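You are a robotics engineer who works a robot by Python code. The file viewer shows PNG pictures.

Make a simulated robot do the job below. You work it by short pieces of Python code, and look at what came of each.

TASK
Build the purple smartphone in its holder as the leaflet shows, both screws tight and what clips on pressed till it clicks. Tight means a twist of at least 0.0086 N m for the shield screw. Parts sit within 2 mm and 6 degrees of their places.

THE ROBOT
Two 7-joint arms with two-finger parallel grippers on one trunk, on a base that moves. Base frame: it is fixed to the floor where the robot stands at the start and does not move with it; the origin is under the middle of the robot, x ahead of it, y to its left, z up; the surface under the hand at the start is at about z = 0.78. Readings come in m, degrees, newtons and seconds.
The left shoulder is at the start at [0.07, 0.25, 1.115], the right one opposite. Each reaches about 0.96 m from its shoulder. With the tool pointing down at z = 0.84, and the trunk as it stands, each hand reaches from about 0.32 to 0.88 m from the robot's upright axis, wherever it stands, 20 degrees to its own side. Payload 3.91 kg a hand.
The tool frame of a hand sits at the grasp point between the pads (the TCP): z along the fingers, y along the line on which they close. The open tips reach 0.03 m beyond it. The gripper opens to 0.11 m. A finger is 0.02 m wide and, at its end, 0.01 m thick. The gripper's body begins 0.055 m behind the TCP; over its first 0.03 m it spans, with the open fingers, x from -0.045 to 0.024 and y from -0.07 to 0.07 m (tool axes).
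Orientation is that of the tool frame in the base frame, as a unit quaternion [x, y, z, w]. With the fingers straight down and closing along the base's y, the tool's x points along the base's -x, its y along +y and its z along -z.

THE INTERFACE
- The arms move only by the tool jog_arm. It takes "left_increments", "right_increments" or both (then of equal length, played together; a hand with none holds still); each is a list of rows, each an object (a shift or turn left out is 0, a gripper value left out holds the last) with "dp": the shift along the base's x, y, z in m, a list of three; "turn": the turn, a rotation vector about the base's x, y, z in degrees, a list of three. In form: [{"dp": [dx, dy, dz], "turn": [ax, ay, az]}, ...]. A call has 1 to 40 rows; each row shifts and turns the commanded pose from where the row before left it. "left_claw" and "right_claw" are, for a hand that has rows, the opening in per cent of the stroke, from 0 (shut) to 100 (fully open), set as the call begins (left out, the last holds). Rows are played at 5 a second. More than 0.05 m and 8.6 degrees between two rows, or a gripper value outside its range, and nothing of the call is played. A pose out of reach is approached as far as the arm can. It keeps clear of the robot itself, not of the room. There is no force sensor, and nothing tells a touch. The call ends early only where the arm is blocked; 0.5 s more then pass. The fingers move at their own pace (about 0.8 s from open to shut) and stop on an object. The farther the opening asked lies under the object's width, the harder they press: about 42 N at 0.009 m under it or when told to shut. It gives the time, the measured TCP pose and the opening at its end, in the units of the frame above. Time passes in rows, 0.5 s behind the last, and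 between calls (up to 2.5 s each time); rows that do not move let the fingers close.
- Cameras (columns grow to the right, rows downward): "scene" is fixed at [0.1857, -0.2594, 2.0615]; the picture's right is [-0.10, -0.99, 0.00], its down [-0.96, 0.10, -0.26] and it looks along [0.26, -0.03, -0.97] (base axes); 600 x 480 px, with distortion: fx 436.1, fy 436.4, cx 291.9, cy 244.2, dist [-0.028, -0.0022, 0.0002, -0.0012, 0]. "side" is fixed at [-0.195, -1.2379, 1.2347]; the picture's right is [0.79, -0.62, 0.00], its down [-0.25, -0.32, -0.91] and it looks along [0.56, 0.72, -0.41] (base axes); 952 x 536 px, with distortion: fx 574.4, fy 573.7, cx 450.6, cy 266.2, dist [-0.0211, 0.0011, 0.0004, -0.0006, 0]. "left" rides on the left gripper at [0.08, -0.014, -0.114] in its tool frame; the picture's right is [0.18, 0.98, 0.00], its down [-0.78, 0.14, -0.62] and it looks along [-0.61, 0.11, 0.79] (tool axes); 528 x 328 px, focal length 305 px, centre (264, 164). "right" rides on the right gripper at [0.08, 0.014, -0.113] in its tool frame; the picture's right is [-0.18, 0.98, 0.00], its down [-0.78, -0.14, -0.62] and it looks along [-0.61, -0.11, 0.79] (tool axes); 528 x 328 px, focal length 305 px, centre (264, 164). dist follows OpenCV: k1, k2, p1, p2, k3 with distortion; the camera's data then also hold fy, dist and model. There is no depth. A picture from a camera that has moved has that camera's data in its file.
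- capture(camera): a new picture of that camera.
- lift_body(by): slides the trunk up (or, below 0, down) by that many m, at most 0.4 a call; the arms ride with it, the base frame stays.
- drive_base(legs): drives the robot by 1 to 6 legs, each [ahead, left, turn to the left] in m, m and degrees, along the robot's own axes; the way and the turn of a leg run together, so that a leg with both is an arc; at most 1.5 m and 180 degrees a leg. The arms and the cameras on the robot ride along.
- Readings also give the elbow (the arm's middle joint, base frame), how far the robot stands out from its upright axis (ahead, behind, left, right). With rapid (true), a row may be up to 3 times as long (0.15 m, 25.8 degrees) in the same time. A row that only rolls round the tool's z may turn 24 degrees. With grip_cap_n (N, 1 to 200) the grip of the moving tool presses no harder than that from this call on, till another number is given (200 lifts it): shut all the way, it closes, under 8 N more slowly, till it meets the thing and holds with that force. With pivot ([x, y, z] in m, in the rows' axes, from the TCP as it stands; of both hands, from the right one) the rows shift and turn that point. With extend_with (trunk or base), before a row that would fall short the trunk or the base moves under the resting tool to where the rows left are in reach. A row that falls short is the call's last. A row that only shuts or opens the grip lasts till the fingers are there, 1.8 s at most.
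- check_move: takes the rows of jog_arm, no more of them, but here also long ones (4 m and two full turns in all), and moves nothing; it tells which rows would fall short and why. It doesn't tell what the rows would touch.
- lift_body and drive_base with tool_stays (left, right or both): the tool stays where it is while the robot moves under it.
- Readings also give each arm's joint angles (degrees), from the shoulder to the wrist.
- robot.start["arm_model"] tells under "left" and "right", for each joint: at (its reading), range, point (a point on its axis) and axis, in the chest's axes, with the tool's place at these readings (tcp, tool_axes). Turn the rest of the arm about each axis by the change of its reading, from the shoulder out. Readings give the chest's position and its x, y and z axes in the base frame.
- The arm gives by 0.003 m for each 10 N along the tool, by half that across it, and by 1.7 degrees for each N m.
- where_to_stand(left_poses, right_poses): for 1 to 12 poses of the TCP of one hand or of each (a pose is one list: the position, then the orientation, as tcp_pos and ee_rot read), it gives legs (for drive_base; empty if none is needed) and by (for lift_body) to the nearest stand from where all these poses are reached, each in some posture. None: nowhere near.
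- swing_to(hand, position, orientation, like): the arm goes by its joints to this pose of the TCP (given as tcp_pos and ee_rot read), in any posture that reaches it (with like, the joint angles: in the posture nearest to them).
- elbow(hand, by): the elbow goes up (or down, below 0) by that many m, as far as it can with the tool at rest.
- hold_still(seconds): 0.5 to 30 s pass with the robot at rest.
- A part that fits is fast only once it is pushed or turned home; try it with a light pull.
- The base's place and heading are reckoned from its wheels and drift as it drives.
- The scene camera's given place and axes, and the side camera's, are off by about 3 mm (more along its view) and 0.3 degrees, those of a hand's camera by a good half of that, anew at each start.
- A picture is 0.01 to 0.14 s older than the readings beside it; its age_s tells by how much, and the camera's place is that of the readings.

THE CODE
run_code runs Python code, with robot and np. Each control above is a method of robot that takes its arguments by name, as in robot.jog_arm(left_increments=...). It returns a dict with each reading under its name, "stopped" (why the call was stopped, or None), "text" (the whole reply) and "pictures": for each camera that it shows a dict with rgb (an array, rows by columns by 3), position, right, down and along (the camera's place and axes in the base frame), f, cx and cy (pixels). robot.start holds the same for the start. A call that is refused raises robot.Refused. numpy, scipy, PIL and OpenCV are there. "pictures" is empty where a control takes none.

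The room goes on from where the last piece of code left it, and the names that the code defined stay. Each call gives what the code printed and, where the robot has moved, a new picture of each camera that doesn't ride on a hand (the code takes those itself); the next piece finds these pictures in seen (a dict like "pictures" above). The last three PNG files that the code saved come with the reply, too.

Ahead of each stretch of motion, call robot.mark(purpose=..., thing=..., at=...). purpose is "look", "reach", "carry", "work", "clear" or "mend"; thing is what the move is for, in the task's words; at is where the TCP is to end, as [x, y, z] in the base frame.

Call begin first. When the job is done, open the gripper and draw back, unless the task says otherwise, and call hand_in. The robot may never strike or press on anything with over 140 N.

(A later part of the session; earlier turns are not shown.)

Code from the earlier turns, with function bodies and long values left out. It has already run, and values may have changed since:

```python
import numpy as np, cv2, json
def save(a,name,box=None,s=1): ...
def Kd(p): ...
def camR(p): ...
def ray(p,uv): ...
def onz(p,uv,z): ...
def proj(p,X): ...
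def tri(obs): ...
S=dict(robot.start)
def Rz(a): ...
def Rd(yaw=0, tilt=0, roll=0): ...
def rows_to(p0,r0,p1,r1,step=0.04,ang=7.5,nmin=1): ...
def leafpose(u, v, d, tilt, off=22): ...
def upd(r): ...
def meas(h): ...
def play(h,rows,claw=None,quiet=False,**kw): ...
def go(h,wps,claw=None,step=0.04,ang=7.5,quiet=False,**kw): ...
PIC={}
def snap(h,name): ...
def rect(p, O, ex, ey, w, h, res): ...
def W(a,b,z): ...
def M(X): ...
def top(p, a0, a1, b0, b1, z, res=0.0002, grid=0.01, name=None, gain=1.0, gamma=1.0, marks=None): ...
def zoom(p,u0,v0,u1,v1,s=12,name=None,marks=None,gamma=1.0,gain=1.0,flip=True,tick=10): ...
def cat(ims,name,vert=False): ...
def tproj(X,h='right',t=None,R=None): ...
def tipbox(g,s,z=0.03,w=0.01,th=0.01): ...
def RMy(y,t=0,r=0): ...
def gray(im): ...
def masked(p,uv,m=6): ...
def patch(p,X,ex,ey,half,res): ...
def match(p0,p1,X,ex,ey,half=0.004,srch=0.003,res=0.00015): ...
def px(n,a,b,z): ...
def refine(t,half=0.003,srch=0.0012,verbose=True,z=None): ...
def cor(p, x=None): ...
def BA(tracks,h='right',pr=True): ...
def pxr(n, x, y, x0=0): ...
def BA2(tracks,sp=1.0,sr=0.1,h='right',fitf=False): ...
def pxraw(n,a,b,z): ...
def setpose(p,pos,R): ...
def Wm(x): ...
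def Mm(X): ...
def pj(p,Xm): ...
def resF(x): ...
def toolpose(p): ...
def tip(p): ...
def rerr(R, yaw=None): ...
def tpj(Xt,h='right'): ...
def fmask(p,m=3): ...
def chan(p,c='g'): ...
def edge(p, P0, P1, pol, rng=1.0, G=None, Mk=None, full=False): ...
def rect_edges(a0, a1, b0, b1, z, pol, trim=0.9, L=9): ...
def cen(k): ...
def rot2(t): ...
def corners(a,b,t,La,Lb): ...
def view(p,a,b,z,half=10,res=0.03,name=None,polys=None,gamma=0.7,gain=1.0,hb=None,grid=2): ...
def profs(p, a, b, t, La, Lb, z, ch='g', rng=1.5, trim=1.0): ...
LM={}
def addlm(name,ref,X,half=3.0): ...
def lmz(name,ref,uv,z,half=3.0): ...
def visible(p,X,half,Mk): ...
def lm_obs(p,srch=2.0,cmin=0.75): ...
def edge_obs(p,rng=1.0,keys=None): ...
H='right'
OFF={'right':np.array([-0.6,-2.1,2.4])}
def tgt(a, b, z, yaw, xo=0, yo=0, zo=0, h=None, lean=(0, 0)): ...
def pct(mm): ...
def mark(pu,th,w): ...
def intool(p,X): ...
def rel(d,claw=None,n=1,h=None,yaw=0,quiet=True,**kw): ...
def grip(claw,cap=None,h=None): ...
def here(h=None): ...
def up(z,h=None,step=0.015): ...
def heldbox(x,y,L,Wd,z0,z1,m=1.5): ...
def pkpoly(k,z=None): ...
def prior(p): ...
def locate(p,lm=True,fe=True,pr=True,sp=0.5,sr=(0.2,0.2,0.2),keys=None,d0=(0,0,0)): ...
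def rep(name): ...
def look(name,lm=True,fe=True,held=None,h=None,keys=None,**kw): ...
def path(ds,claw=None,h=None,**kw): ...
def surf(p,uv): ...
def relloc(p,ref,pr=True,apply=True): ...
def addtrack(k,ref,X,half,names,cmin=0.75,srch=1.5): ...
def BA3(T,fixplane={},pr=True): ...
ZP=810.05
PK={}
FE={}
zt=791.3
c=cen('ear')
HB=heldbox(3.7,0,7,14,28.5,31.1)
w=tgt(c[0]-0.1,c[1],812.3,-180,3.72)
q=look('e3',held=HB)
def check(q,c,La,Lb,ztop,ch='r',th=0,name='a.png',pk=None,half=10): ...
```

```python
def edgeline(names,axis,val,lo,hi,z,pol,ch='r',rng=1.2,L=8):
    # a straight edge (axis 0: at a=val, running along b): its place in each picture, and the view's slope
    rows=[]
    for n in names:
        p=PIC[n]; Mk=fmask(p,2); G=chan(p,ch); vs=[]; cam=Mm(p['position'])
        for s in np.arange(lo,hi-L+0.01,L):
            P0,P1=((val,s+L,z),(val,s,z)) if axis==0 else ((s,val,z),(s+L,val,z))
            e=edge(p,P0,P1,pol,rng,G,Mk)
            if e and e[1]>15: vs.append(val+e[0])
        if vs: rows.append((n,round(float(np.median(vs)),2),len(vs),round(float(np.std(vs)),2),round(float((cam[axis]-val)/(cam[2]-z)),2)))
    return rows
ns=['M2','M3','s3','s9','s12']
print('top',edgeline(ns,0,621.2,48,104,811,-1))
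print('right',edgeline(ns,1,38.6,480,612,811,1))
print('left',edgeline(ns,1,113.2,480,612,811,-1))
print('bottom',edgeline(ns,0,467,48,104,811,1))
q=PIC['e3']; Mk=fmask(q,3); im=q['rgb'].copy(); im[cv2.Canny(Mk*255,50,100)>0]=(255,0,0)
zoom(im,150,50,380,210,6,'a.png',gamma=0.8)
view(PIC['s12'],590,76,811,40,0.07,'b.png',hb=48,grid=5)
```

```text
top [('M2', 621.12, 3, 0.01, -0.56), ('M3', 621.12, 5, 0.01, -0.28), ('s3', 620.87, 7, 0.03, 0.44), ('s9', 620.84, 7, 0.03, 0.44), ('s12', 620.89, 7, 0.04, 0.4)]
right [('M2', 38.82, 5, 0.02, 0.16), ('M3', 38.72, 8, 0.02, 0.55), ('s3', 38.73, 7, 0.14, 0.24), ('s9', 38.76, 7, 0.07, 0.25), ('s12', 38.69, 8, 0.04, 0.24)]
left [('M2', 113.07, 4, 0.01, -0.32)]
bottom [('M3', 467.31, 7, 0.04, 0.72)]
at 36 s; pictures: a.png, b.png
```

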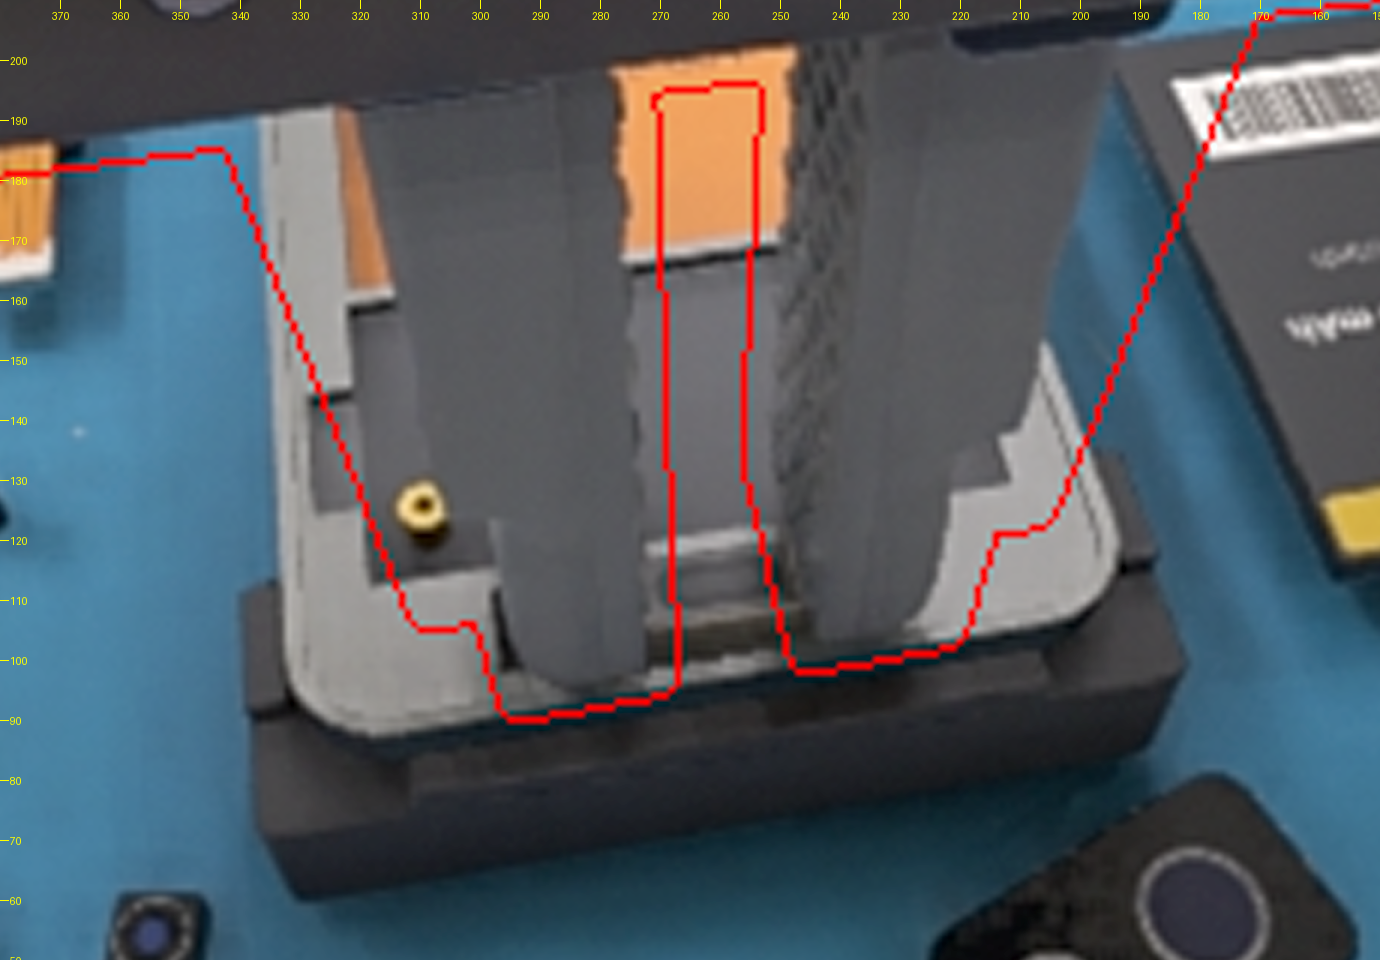

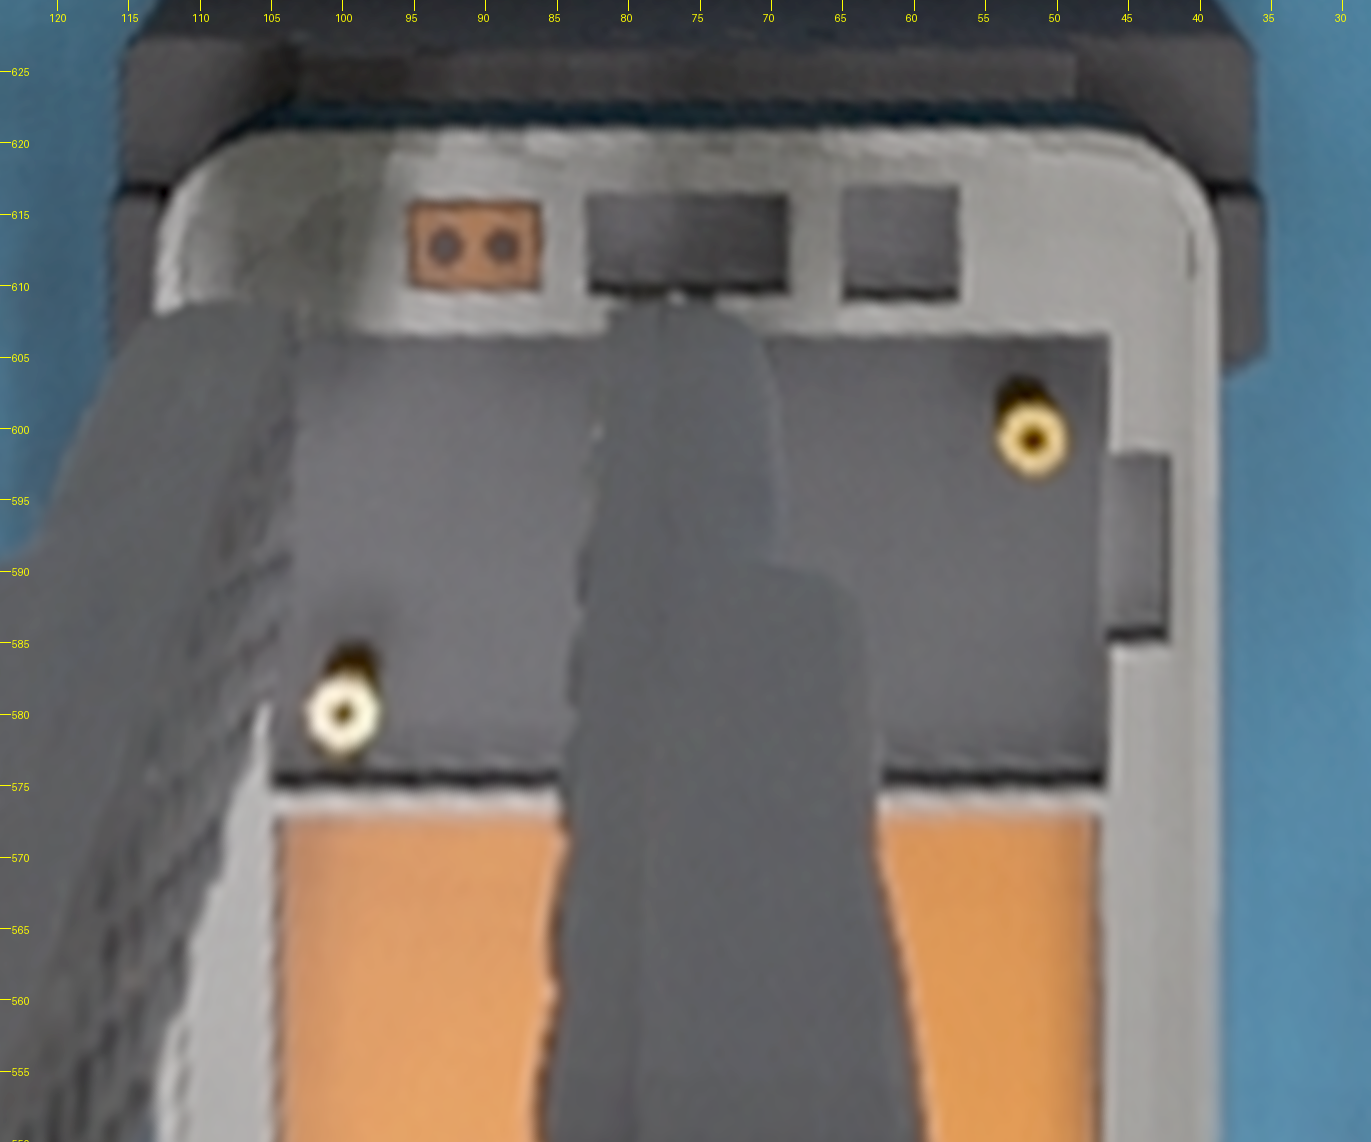

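```python
def fmask(p,m=3):
    g=p['gap']*1000; Mk=np.zeros((328,528),'u1')
    for s in(1,-1):
        for prof in (((0,30),(10,30),(11.3,22),(11,8),(0,8)),((0,9),(14.3,9),(14.8,0),(14,-45),(0,-45))):
            pts=tpj([[x,s*(g/2+y),z] for x in(-10,10) for y,z in prof],p['hand'])
            cv2.fillConvexPoly(Mk,cv2.convexHull(np.round(pts).astype('i4')),1)
    poly=np.array([[55,226],[464,174],[512,234],[528,260],[528,328],[0,328],[12,288]])
    if p['hand']=='left': poly[:,0]=528-poly[:,0]
    cv2.fillPoly(Mk,[poly.astype('i4')],1); Mk[:1]=1;Mk[:,:1]=1;Mk[:,-1:]=1
    return cv2.dilate(Mk,np.ones((2*m+1,2*m+1),'u1'))
def mkFE():
    FE.clear()
    for k,v in PK.items():
        if k not in DONE: FE[k]=[e[1:]+('b',) for e in rect_edges(*v,ZP,1,L=5) if not(k=='main' and e[0][0]=='b' and 582<(e[1][0]+e[2][0])/2<600)]
    FE['rim']=[e[1:]+('r',) for e in rect_edges(467.45,620.98,38.78,113.02,811.25,-1,trim=10,L=6)]
DONE={'sens'}; mkFE()
def edge_obs(p,rng=1.0,keys=None):
    Mk=fmask(p,1); G={c:chan(p,c) for c in 'rbg'}; ob=[]
    if p.get('held') is not None: cv2.fillConvexPoly(Mk,cv2.convexHull(np.round(p['held']).astype('i4')),1)
    for k in (keys or FE):
        for P0,P1,pol,ch in FE[k]:
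            e=edge(p,P0,P1,pol,rng,G[ch],Mk)
            if e and e[1]>15:
                c=(P0+P1)/2; ob.append((k,c,e[2],pj(p,c+e[0]*e[2]),e[1]))
    return ob
def overlay(q,name,box=(150,50,380,210),s=6):
    Mk=fmask(q,0); im=q['rgb'].copy(); im[cv2.Canny(Mk*255,50,100)>0]=(0,255,0)
    zoom(im,*box,s,name,[e[3] for e in q['eo']]+[l[2] for l in q['lo']],gamma=0.8)
q=PIC['e3']; locate(q); rep('e3'); print(q['res'].round(1))
check(q,c,7,14,28.55,pk='ear'); overlay(q,'b.png')
```

```text
located: shift [ 0.71  0.52 -0.2 ] rot [ 0.03  0.42 -0.14] sd [0.07 0.04 0.13] lm ['scr2', 'scr3', 'lens1', 'lens2', 'ion', 'mah'] edges 28 med res 0.38
  e3 tip [609.29  76.38 812.1 ] yaw,lean [179.86  -0.42   0.03] tip-cmd [ 0.41 -1.68  1.8 ] reading-tip [-0.3  1.7  0. ]
[-0.9  0.1  1.  -0.3 -0.1  0.1  0.2 -0.1 -0.   0.5 -0.   0.3  0.   1.7 -0.4  0.9 -1.1 -0.1  2.6  0.5  2.5  0.4  0.4  0.  -0.3 -0.5 -0.3 -0.3 -1.   0.7 -0.8
 -0.1 -0.5 -1.8  0.4 -1.4 -0.5  0.1  0.4  0.1  1.4  1.  -0.4  0.2  2.1 -0.7]
 top z 813.55
   +a slope 0.52 [(-0.69, 33), (1.05, -60)]
   -b slope 0.06 [(-1.26, -27)]
   -a slope -0.57 [(-0.9, 69), (0.72, -74)]
   +b slope -0.16 [(-1.41, -6), (-0.87, 6), (0.0, 25), (0.72, -21), (1.38, 6)]
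at 36 s; pictures: a.png, b.png
```

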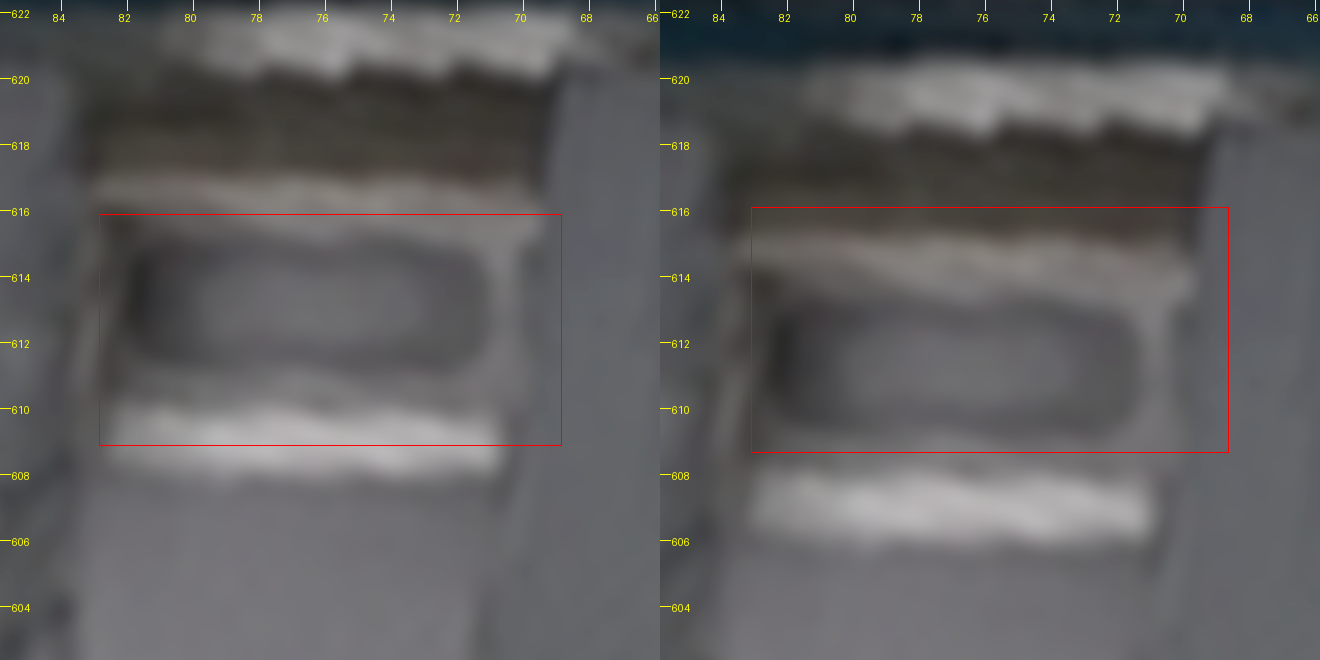

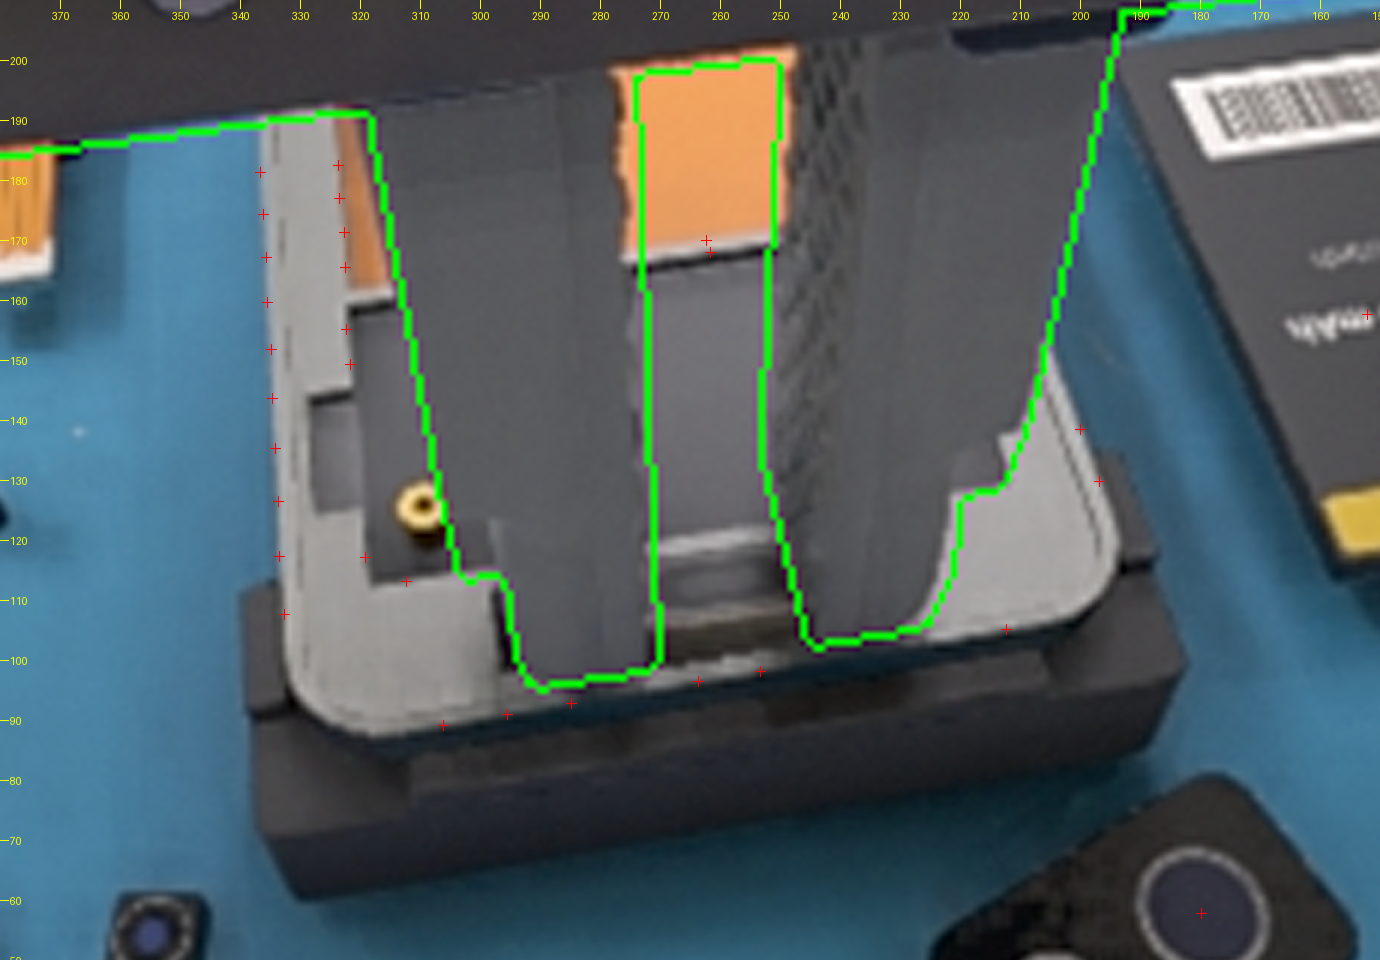

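```python
CNT=[0]
def lk(held=None,ref=None,**kw):
    CNT[0]+=1; n='p%d'%CNT[0]; h=kw.get('h') or H
    p=snap(h,n); p['held']=held; p['raw']=(np.array(p['position'],float),camR(p)); p['off']=OFF[h].copy(); p['name']=n
    locate(p,pr=False,**{k:v for k,v in kw.items() if k!='h'}); p['d']=tip(p)-Mm(p['cmd'][0]+p['cmd'][1].apply([0,0,0.03]))
    print(' ',n,'tip',tip(p).round(2),'yaw,lean',rerr(toolpose(p)[1]).round(2),'slack',(p['d']-OFF[h]).round(2),'lm',len(p['lo']),'edges',len(p['eo']),'res',np.median(np.abs(p['res'][:-6])).round(2) if len(p['res'])>6 else None)
    return p
def part(p,X):
    x,R=toolpose(p); return Mm(x+R.apply(np.array(X,float)/1000))
XP=[3.9,0,31.2]
e=c-part(q,XP)[:2]; print(e)
rel([e[0],e[1],-0.4]); q=lk(HB); e=c-part(q,XP)[:2]; print('err',e.round(2),'bottom',part(q,XP)[2]-ZP)
```

```text
[-0.7858 -0.5128]
  p1 tip [608.53  76.54 812.06] yaw,lean [179.91  -0.37   0.01] slack [0.75 1.2  0.16] lm 6 edges 32 res 0.38
err [-0.03 -0.68] bottom 0.7813847935061631
at 37 s; pictures: scene, side
```

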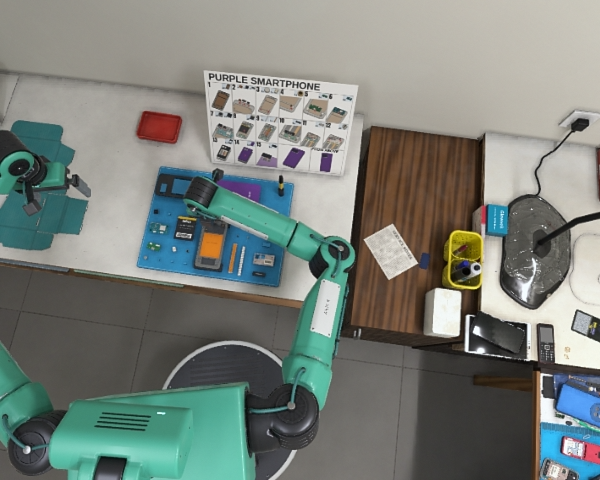

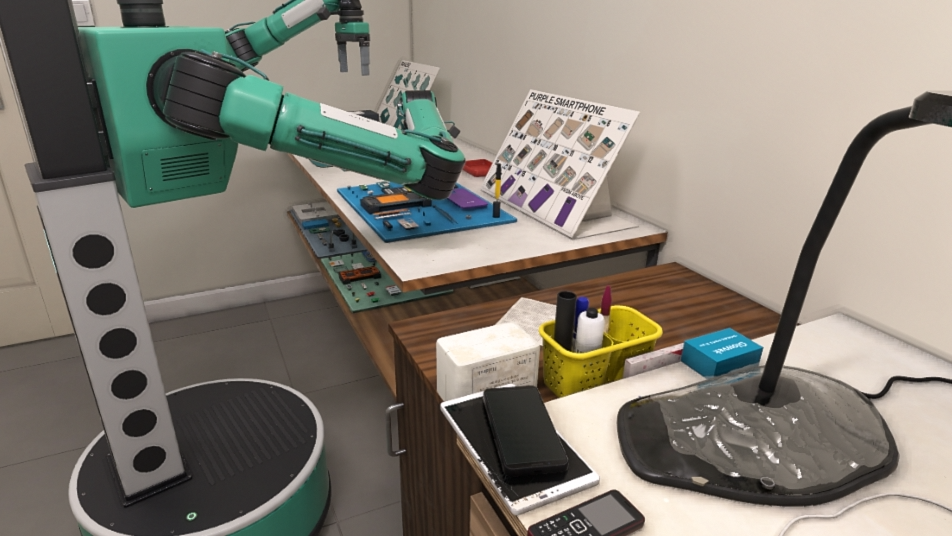

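```python
for i in range(3):
    hgt=part(q,XP)[2]-ZP
    if np.abs(e).max()<0.13: break
    rel([e[0],e[1],-max(0,hgt-0.35)]); q=lk(HB,d0=q['d']-OFF[H]); e=c-part(q,XP)[:2]; print('err',e.round(2),'bottom',(part(q,XP)[2]-ZP).round(2))
```

```text
p2 tip [608.18  75.44 811.55] yaw,lean [179.89  -0.43  -0.02] slack [0.42 0.77 0.08] lm 6 edges 36 res 0.37
err [0.32 0.43] bottom 0.27
  p3 tip [608.1   74.78 811.2 ] yaw,lean [179.91  -0.51  -0.03] slack [ 0.02 -0.32 -0.27] lm 6 edges 33 res 0.34
err [0.41 1.09] bottom -0.08
  p4 tip [608.77  76.11 811.29] yaw,lean [179.86  -0.37   0.02] slack [ 0.29 -0.08 -0.18] lm 6 edges 29 res 0.33
err [-0.27 -0.24] bottom 0.01
at 38 s; pictures: scene, side
```

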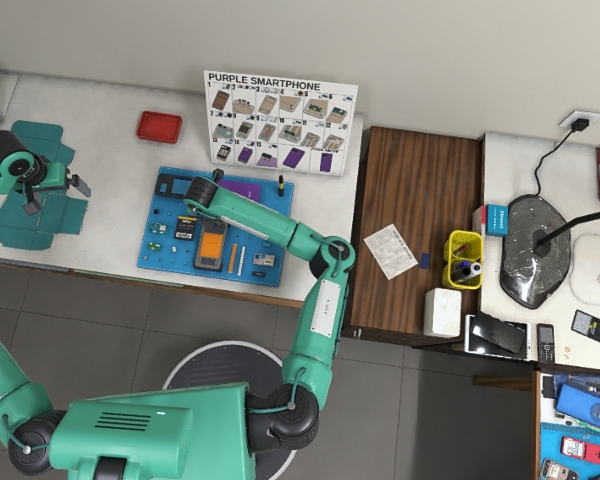

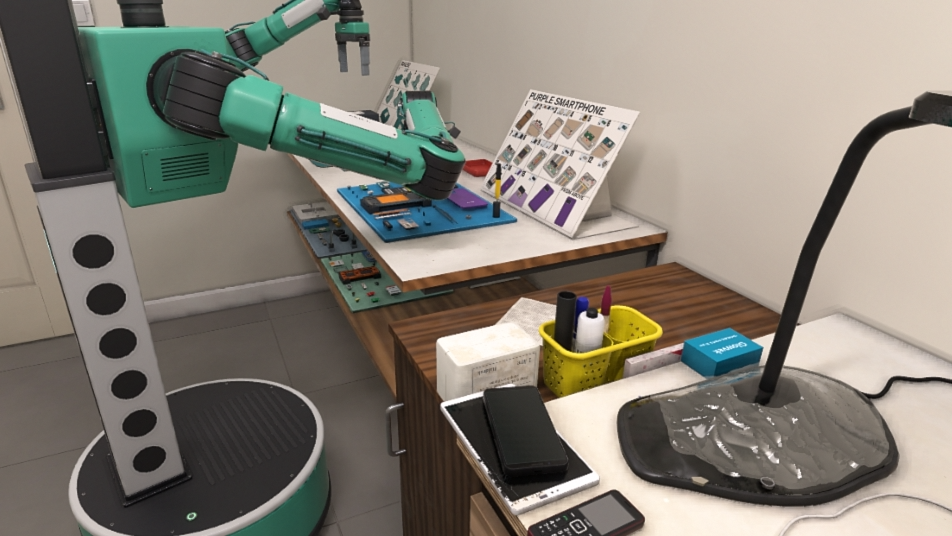

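```python
for i in range(3):
    upd(robot.hold_still(seconds=0.5)); q=lk(HB,d0=q['d']-OFF[H]); e=c-part(q,XP)[:2]; print(S['clock'],'err',e.round(2),'bottom',(part(q,XP)[2]-ZP).round(2),S['right_tcp_pos'],S['right_joint angles'],S['chest position'])
check(q,c,7,14,28.7,pk='ear')
```

```text
p5 tip [608.66  76.52 811.33] yaw,lean [179.86  -0.42   0.03] slack [ 0.17  0.34 -0.13] lm 6 edges 30 res 0.35
38.5 err [-0.16 -0.65] bottom 0.06 [0.61, -0.0712, 0.8404] [66.7, 22.5, -69.5, 90.5, -111.5, 100.5, 76.0] [0.0059, 0.0002, 1.1143]
  p6 tip [608.68  76.46 811.33] yaw,lean [179.88  -0.35   0.01] slack [ 0.19  0.27 -0.14] lm 6 edges 30 res 0.42
39.0 err [-0.17 -0.59] bottom 0.06 [0.61, -0.0713, 0.8404] [66.7, 22.5, -69.5, 90.5, -111.5, 100.5, 76.0] [0.0059, 0.0002, 1.1143]
  p7 tip [608.71  76.43 811.32] yaw,lean [179.89  -0.31   0.  ] slack [ 0.22  0.25 -0.14] lm 6 edges 29 res 0.47
39.5 err [-0.21 -0.57] bottom 0.05 [0.61, -0.0713, 0.8403] [66.7, 22.5, -69.5, 90.5, -111.5, 100.5, 76.0] [0.0059, 0.0002, 1.1143]
 top z 812.62
   +a slope 0.51 [(-1.32, 35), (0.39, -69), (1.35, 18)]
   -b slope 0.06 [(-1.32, -36)]
   -a slope -0.56 [(-1.35, 24), (-0.18, 74), (1.2, -84)]
   +b slope -0.16 [(-1.35, -11), (-0.63, 10), (0.09, 31), (0.81, -22)]
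at 40 s; pictures: scene, side, a.png
```

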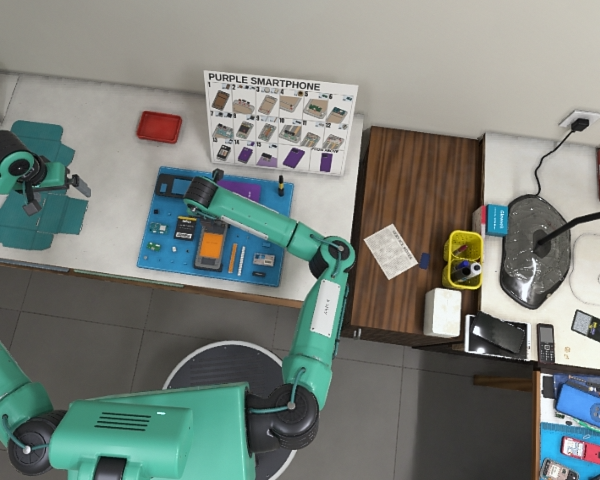

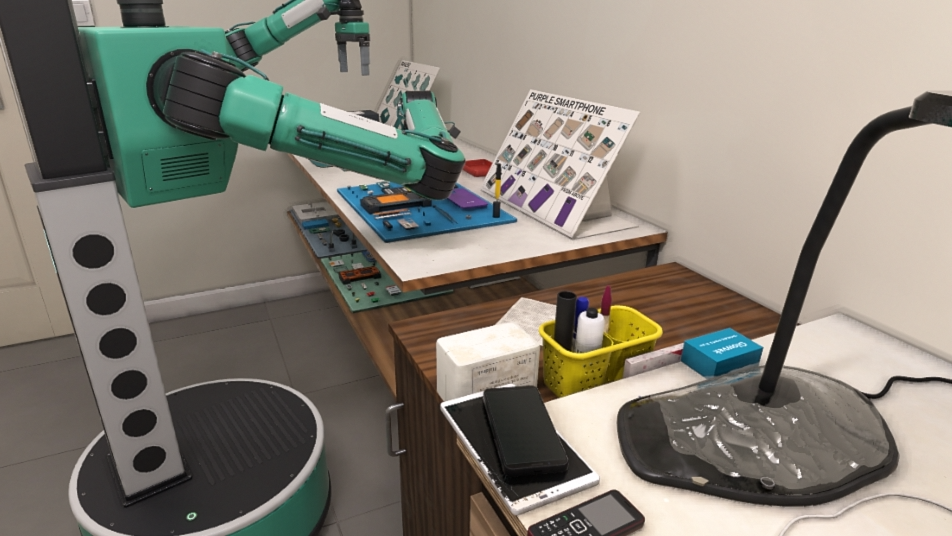

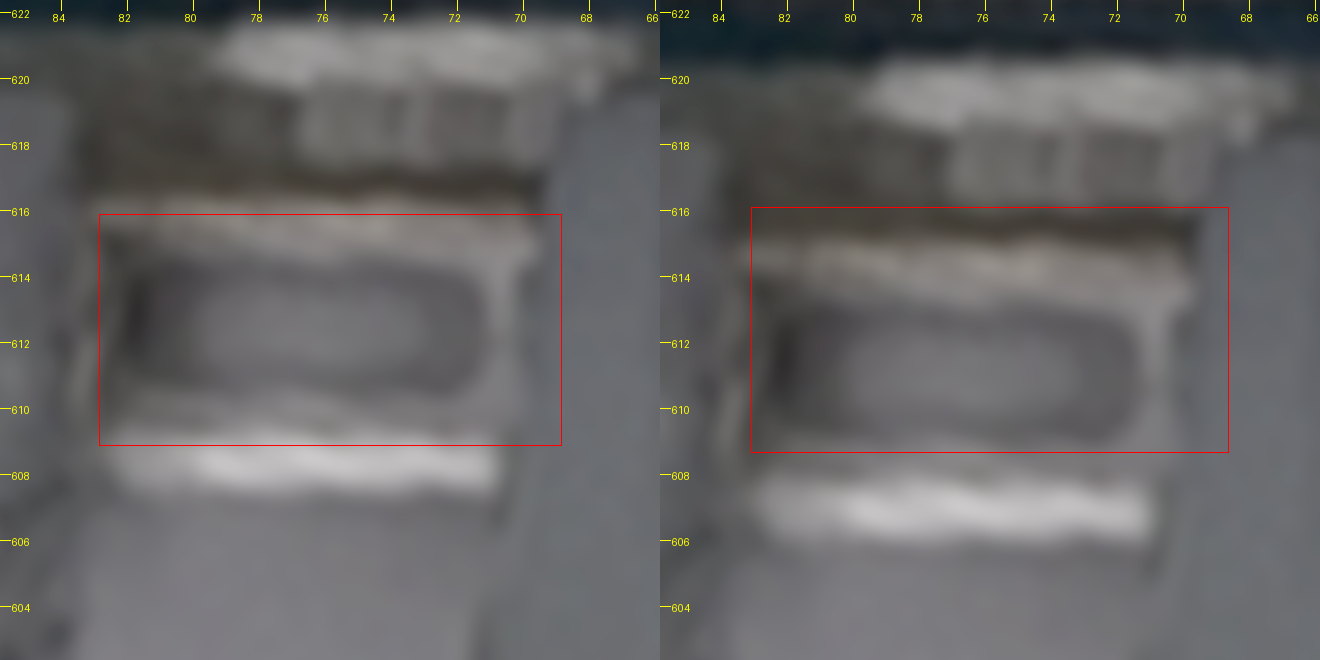

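```python
path([(-0.15,-0.25,-0.5),(-0.05,-0.25,-0.6),(-0.2,-0.2,-0.3),(0.2,-0.2,0),(0,0.3,0),(0,0,0)])
q=lk(HB,d0=q['d']-OFF[H]+[0,0,0.5]); e=c-part(q,XP)[:2]; print('err',e.round(2),'bottom',(part(q,XP)[2]-ZP).round(2))
check(q,c,7,14,28.7,pk='ear')
```

```text
p8 tip [608.49  76.   810.75] yaw,lean [179.87  -0.32   0.08] slack [0.2  0.41 0.69] lm 5 edges 29 res 0.37
err [ 0.01 -0.13] bottom -0.52
 top z 812.05
   +a slope 0.51 [(-1.38, 24), (0.12, -65), (1.23, 55)]
   -b slope 0.06 [(-0.9, -31)]
   -a slope -0.56 [(-1.26, 28), (0.0, 63), (1.32, -58)]
   +b slope -0.16 [(-1.08, 12), (-0.36, 23), (0.36, -16), (1.2, 13)]
at 41 s; pictures: scene, side, a.png
```

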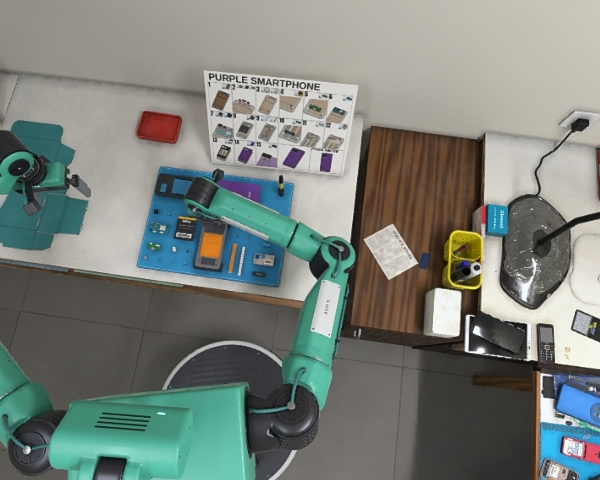

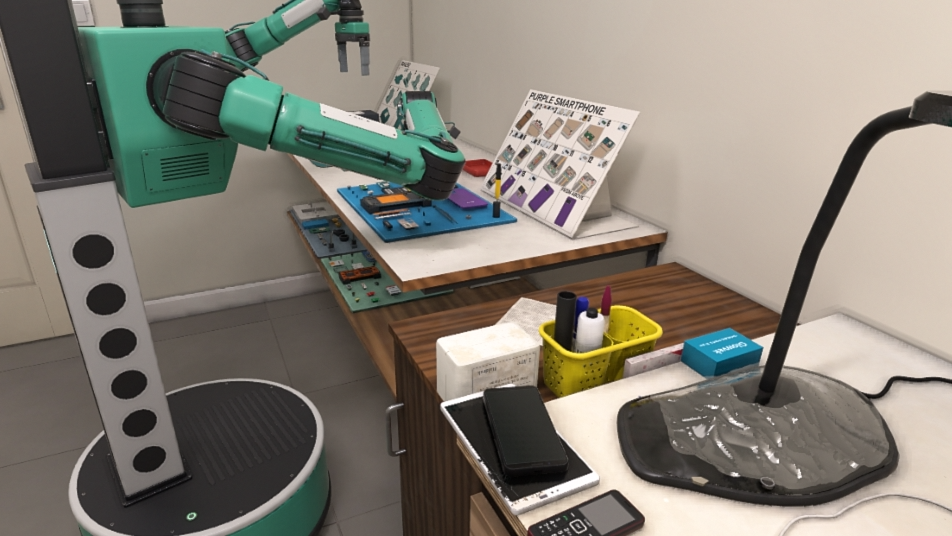

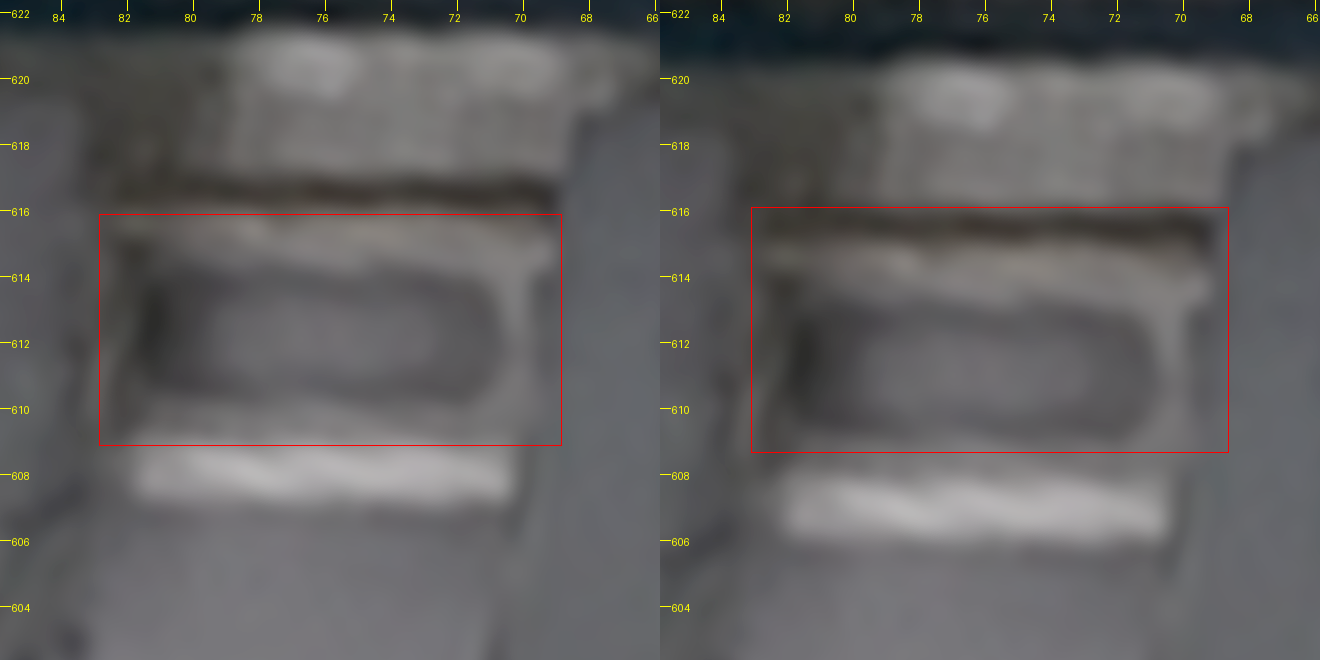

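```python
def pixshift(p0,p1,box):
    u0,v0,u1,v1=box; s=8
    a=cv2.resize(p0['rgb'][v0:v1,u0:u1].astype('f4'),None,fx=s,fy=s,interpolation=cv2.INTER_CUBIC); b=cv2.resize(p1['rgb'][v0-3:v1+3,u0-3:u1+3].astype('f4'),None,fx=s,fy=s,interpolation=cv2.INTER_CUBIC)
    cc=cv2.matchTemplate(b,a,cv2.TM_CCOEFF_NORMED); j,i=np.unravel_index(cc.argmax(),cc.shape); return (i/s-3,j/s-3,round(float(cc.max()),2))
q0=q
path([(0.3,-0.2,-0.4),(-0.3,-0.4,-0.3),(-0.5,0.3,-0.3),(0.3,0.4,0),(0.2,-0.2,0),(0,0,0)])
q=lk(HB,d0=q['d']-OFF[H]+[0,0,0.5]); e=c-part(q,XP)[:2]; print('err',e.round(2),'bottom',(part(q,XP)[2]-ZP).round(2))
for n in ['e2','e3','p5','p8']: print(n,pixshift(PIC[n],q,(252,108,269,117)))
check(q,c,7,14,28.7,pk='ear')
```

```text
p9 tip [608.45  75.91 810.65] yaw,lean [179.93  -0.28   0.08] slack [0.17 0.42 1.59] lm 6 edges 29 res 0.4
err [ 0.05 -0.05] bottom -0.61
e2 (np.float64(-1.625), np.float64(0.375), 0.91)
e3 (np.float64(0.25), np.float64(0.125), 0.97)
p5 (np.float64(0.125), np.float64(0.125), 0.98)
p8 (np.float64(0.125), np.float64(0.0), 0.99)
 top z 811.95
   +a slope 0.51 [(-1.38, 20), (0.06, -63), (1.2, 54)]
   -b slope 0.06 [(-0.84, -33)]
   -a slope -0.56 [(-1.23, 28), (0.03, 65), (1.35, -51)]
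   +b slope -0.16 [(-1.17, 10), (-0.45, 22), (0.27, -13), (1.17, 12)]
at 42 s; pictures: scene, side, a.png
```

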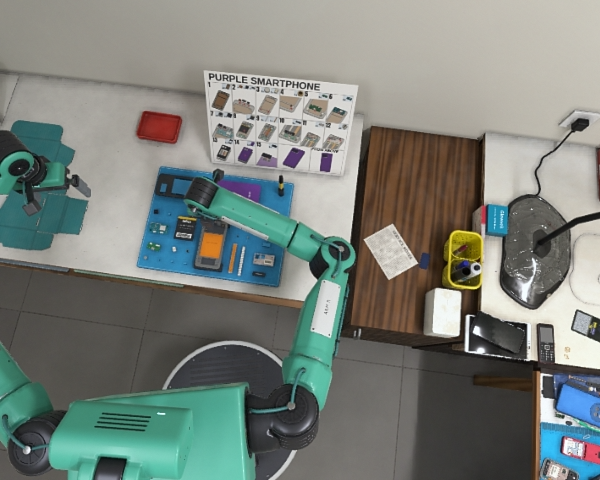

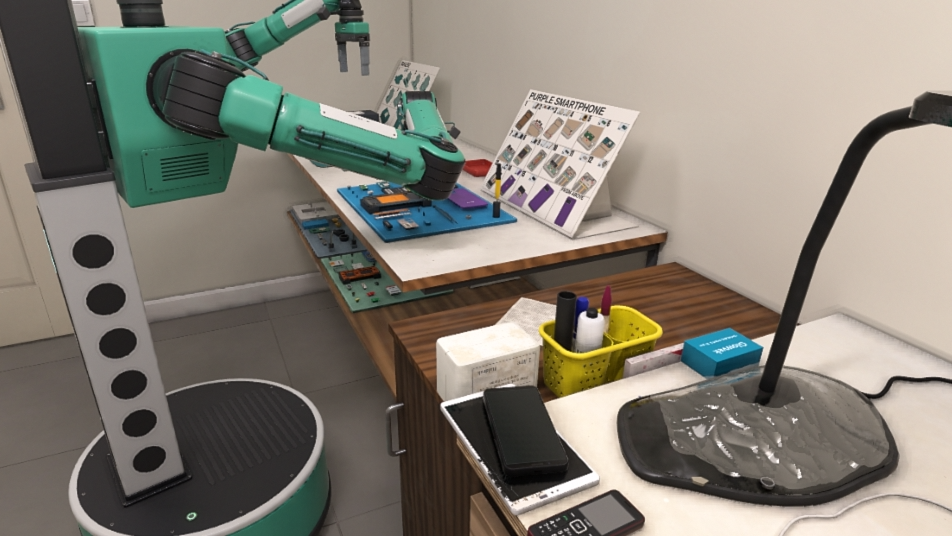

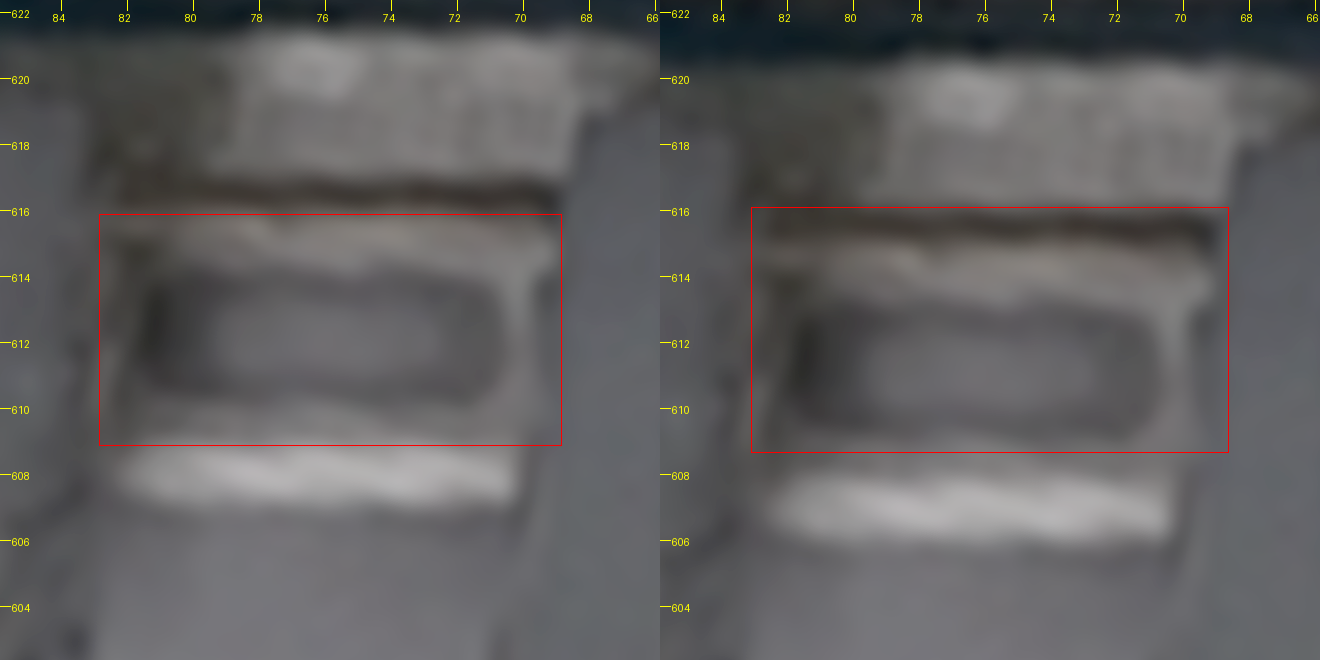

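```python
mark('clear','earpiece',up(814))
path([(0,0,1.0)])
grip(pct(17.5))
q=lk(HB,d0=q['d']-OFF[H]+[0,0,-1])
cat([view(q,c[0],c[1],ZP,10,0.03,polys=[pkpoly('ear')[:,:2]]),zoom(q,230,85,290,132,14,gamma=0.7)],'a.png')
```

```text
gap 0.0173 t 43.1
  p10 tip [608.44  75.59 810.73] yaw,lean [179.93  -0.43   0.13] slack [0.15 0.11 0.66] lm 6 edges 26 res 0.29
at 43 s; pictures: scene, side, a.png
```

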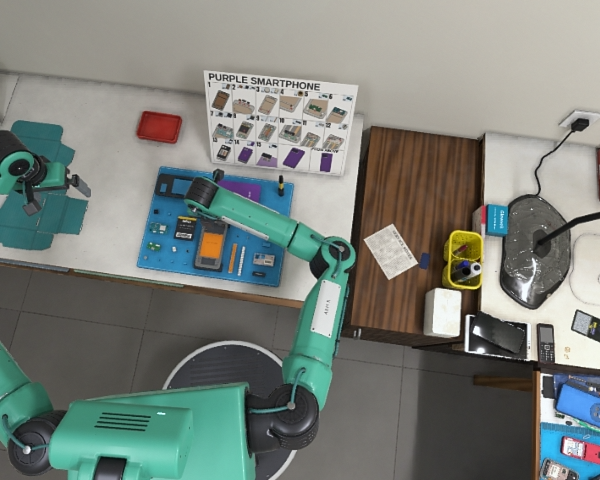

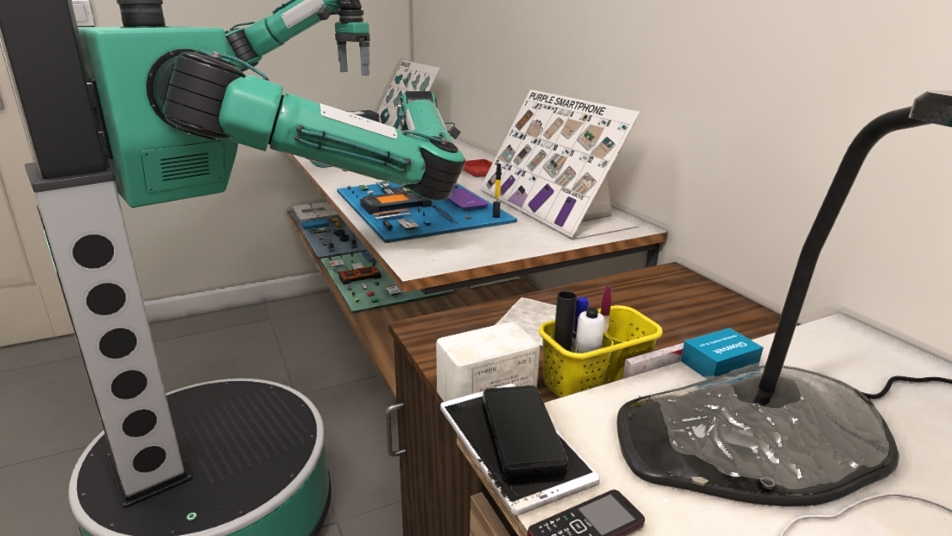

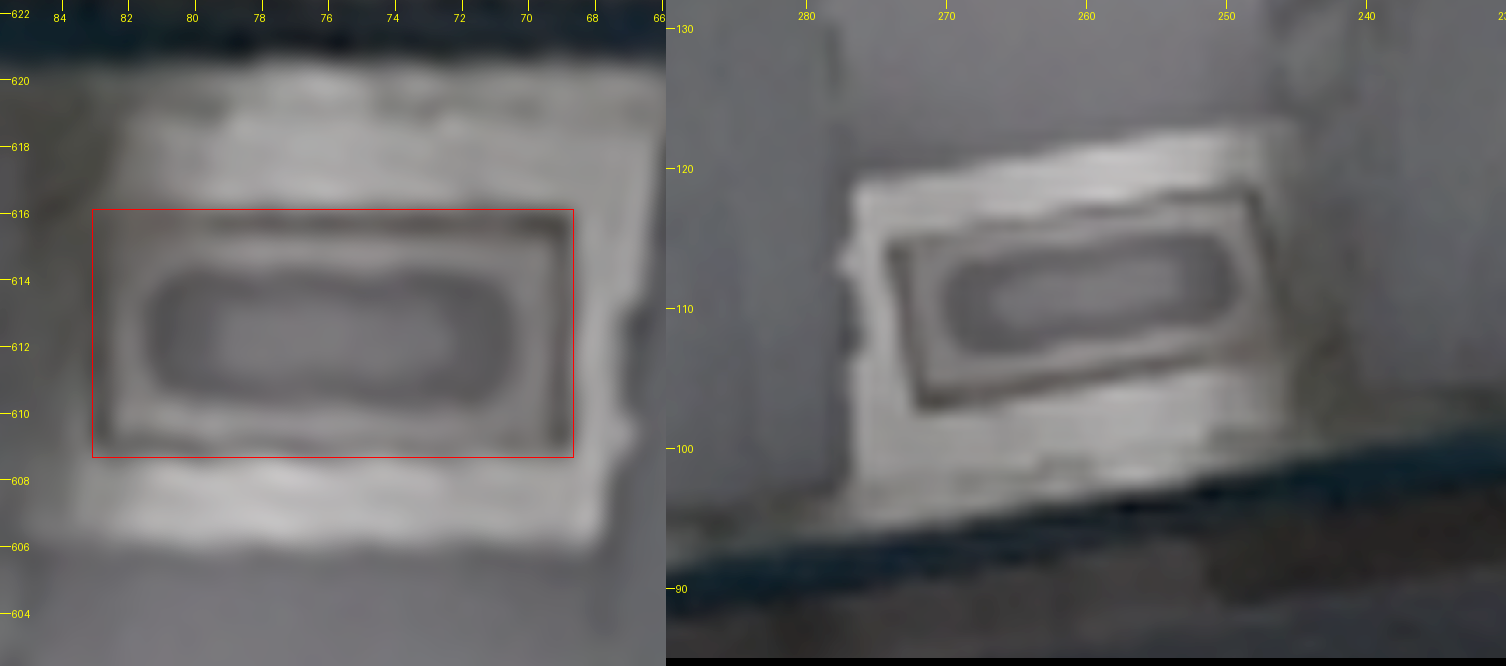

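```python
DONE.add('ear'); mkFE()
mark('work','earpiece',up(808))
path([(0,0,2.6)])
path([(0,0,0),(0,0,0),(0,0,-2),(0,0,-2),(0,0,-1.5)],claw=0)
q=lk(None,d0=[0,0,3],sp=1.0)
for n in ['s6','s7','s10','s11']:
    p=dict(PIC[n]); p['off']=OFF[H]; locate(p,pr=False,sp=1.0,d0=[0,-0.5,2 if n=='s11' else 0.3]); print(n,tip(p).round(2),(tip(p)-Mm(p['cmd'][0]+p['cmd'][1].apply([0,0,0.03]))).round(2))
p=PIC['e1']; print('fcam');profs(p,645.9,-2.1,43,8,8,792.9,'r'); profs(PIC['M1'],645.9,-2.1,43,8,8,792.9,'b')
cat([view(PIC[n],645.9,-2.1,792.9,9,0.036,polys=[corners(645.9,-2.1,43,8,8)]) for n in ['M1','e1',q['name']]],'a.png')
view(q,640,-2,790,40,0.1,'b.png',grid=5)
```

```text
p11 tip [608.24  75.71 810.69] yaw,lean [179.89  -0.2   -0.08] slack [-0.05  0.22  3.52] lm 7 edges 45 res 0.43
s6 [608.07  91.05 811.33] [ 0.02 -2.21  3.13]
s7 [607.76  90.79 810.48] [-0.29 -2.47  2.28]
s10 [606.68  90.48 811.88] [-0.07 -2.78  2.58]
s11 [607.07  91.   810.9 ] [ 0.33 -2.26  4.6 ]
fcam
   +a slope 0.34 [(0.21, -149)]
   -b slope 0.48 [(-0.15, -93)]
   -a slope -0.39 [(-1.02, -62)]
   +b slope -0.54 [(-0.54, -87)]
   +a slope -0.07 [(-1.14, 29), (-0.36, -26), (0.36, 47)]
   -b slope -0.36 [(-1.35, 26), (-0.09, 78)]
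   -a slope 0.03 [(-0.3, 96)]
   +b slope 0.31 [(-0.66, -30), (1.05, 100)]
at 46 s; pictures: scene, side, a.png, b.png
```

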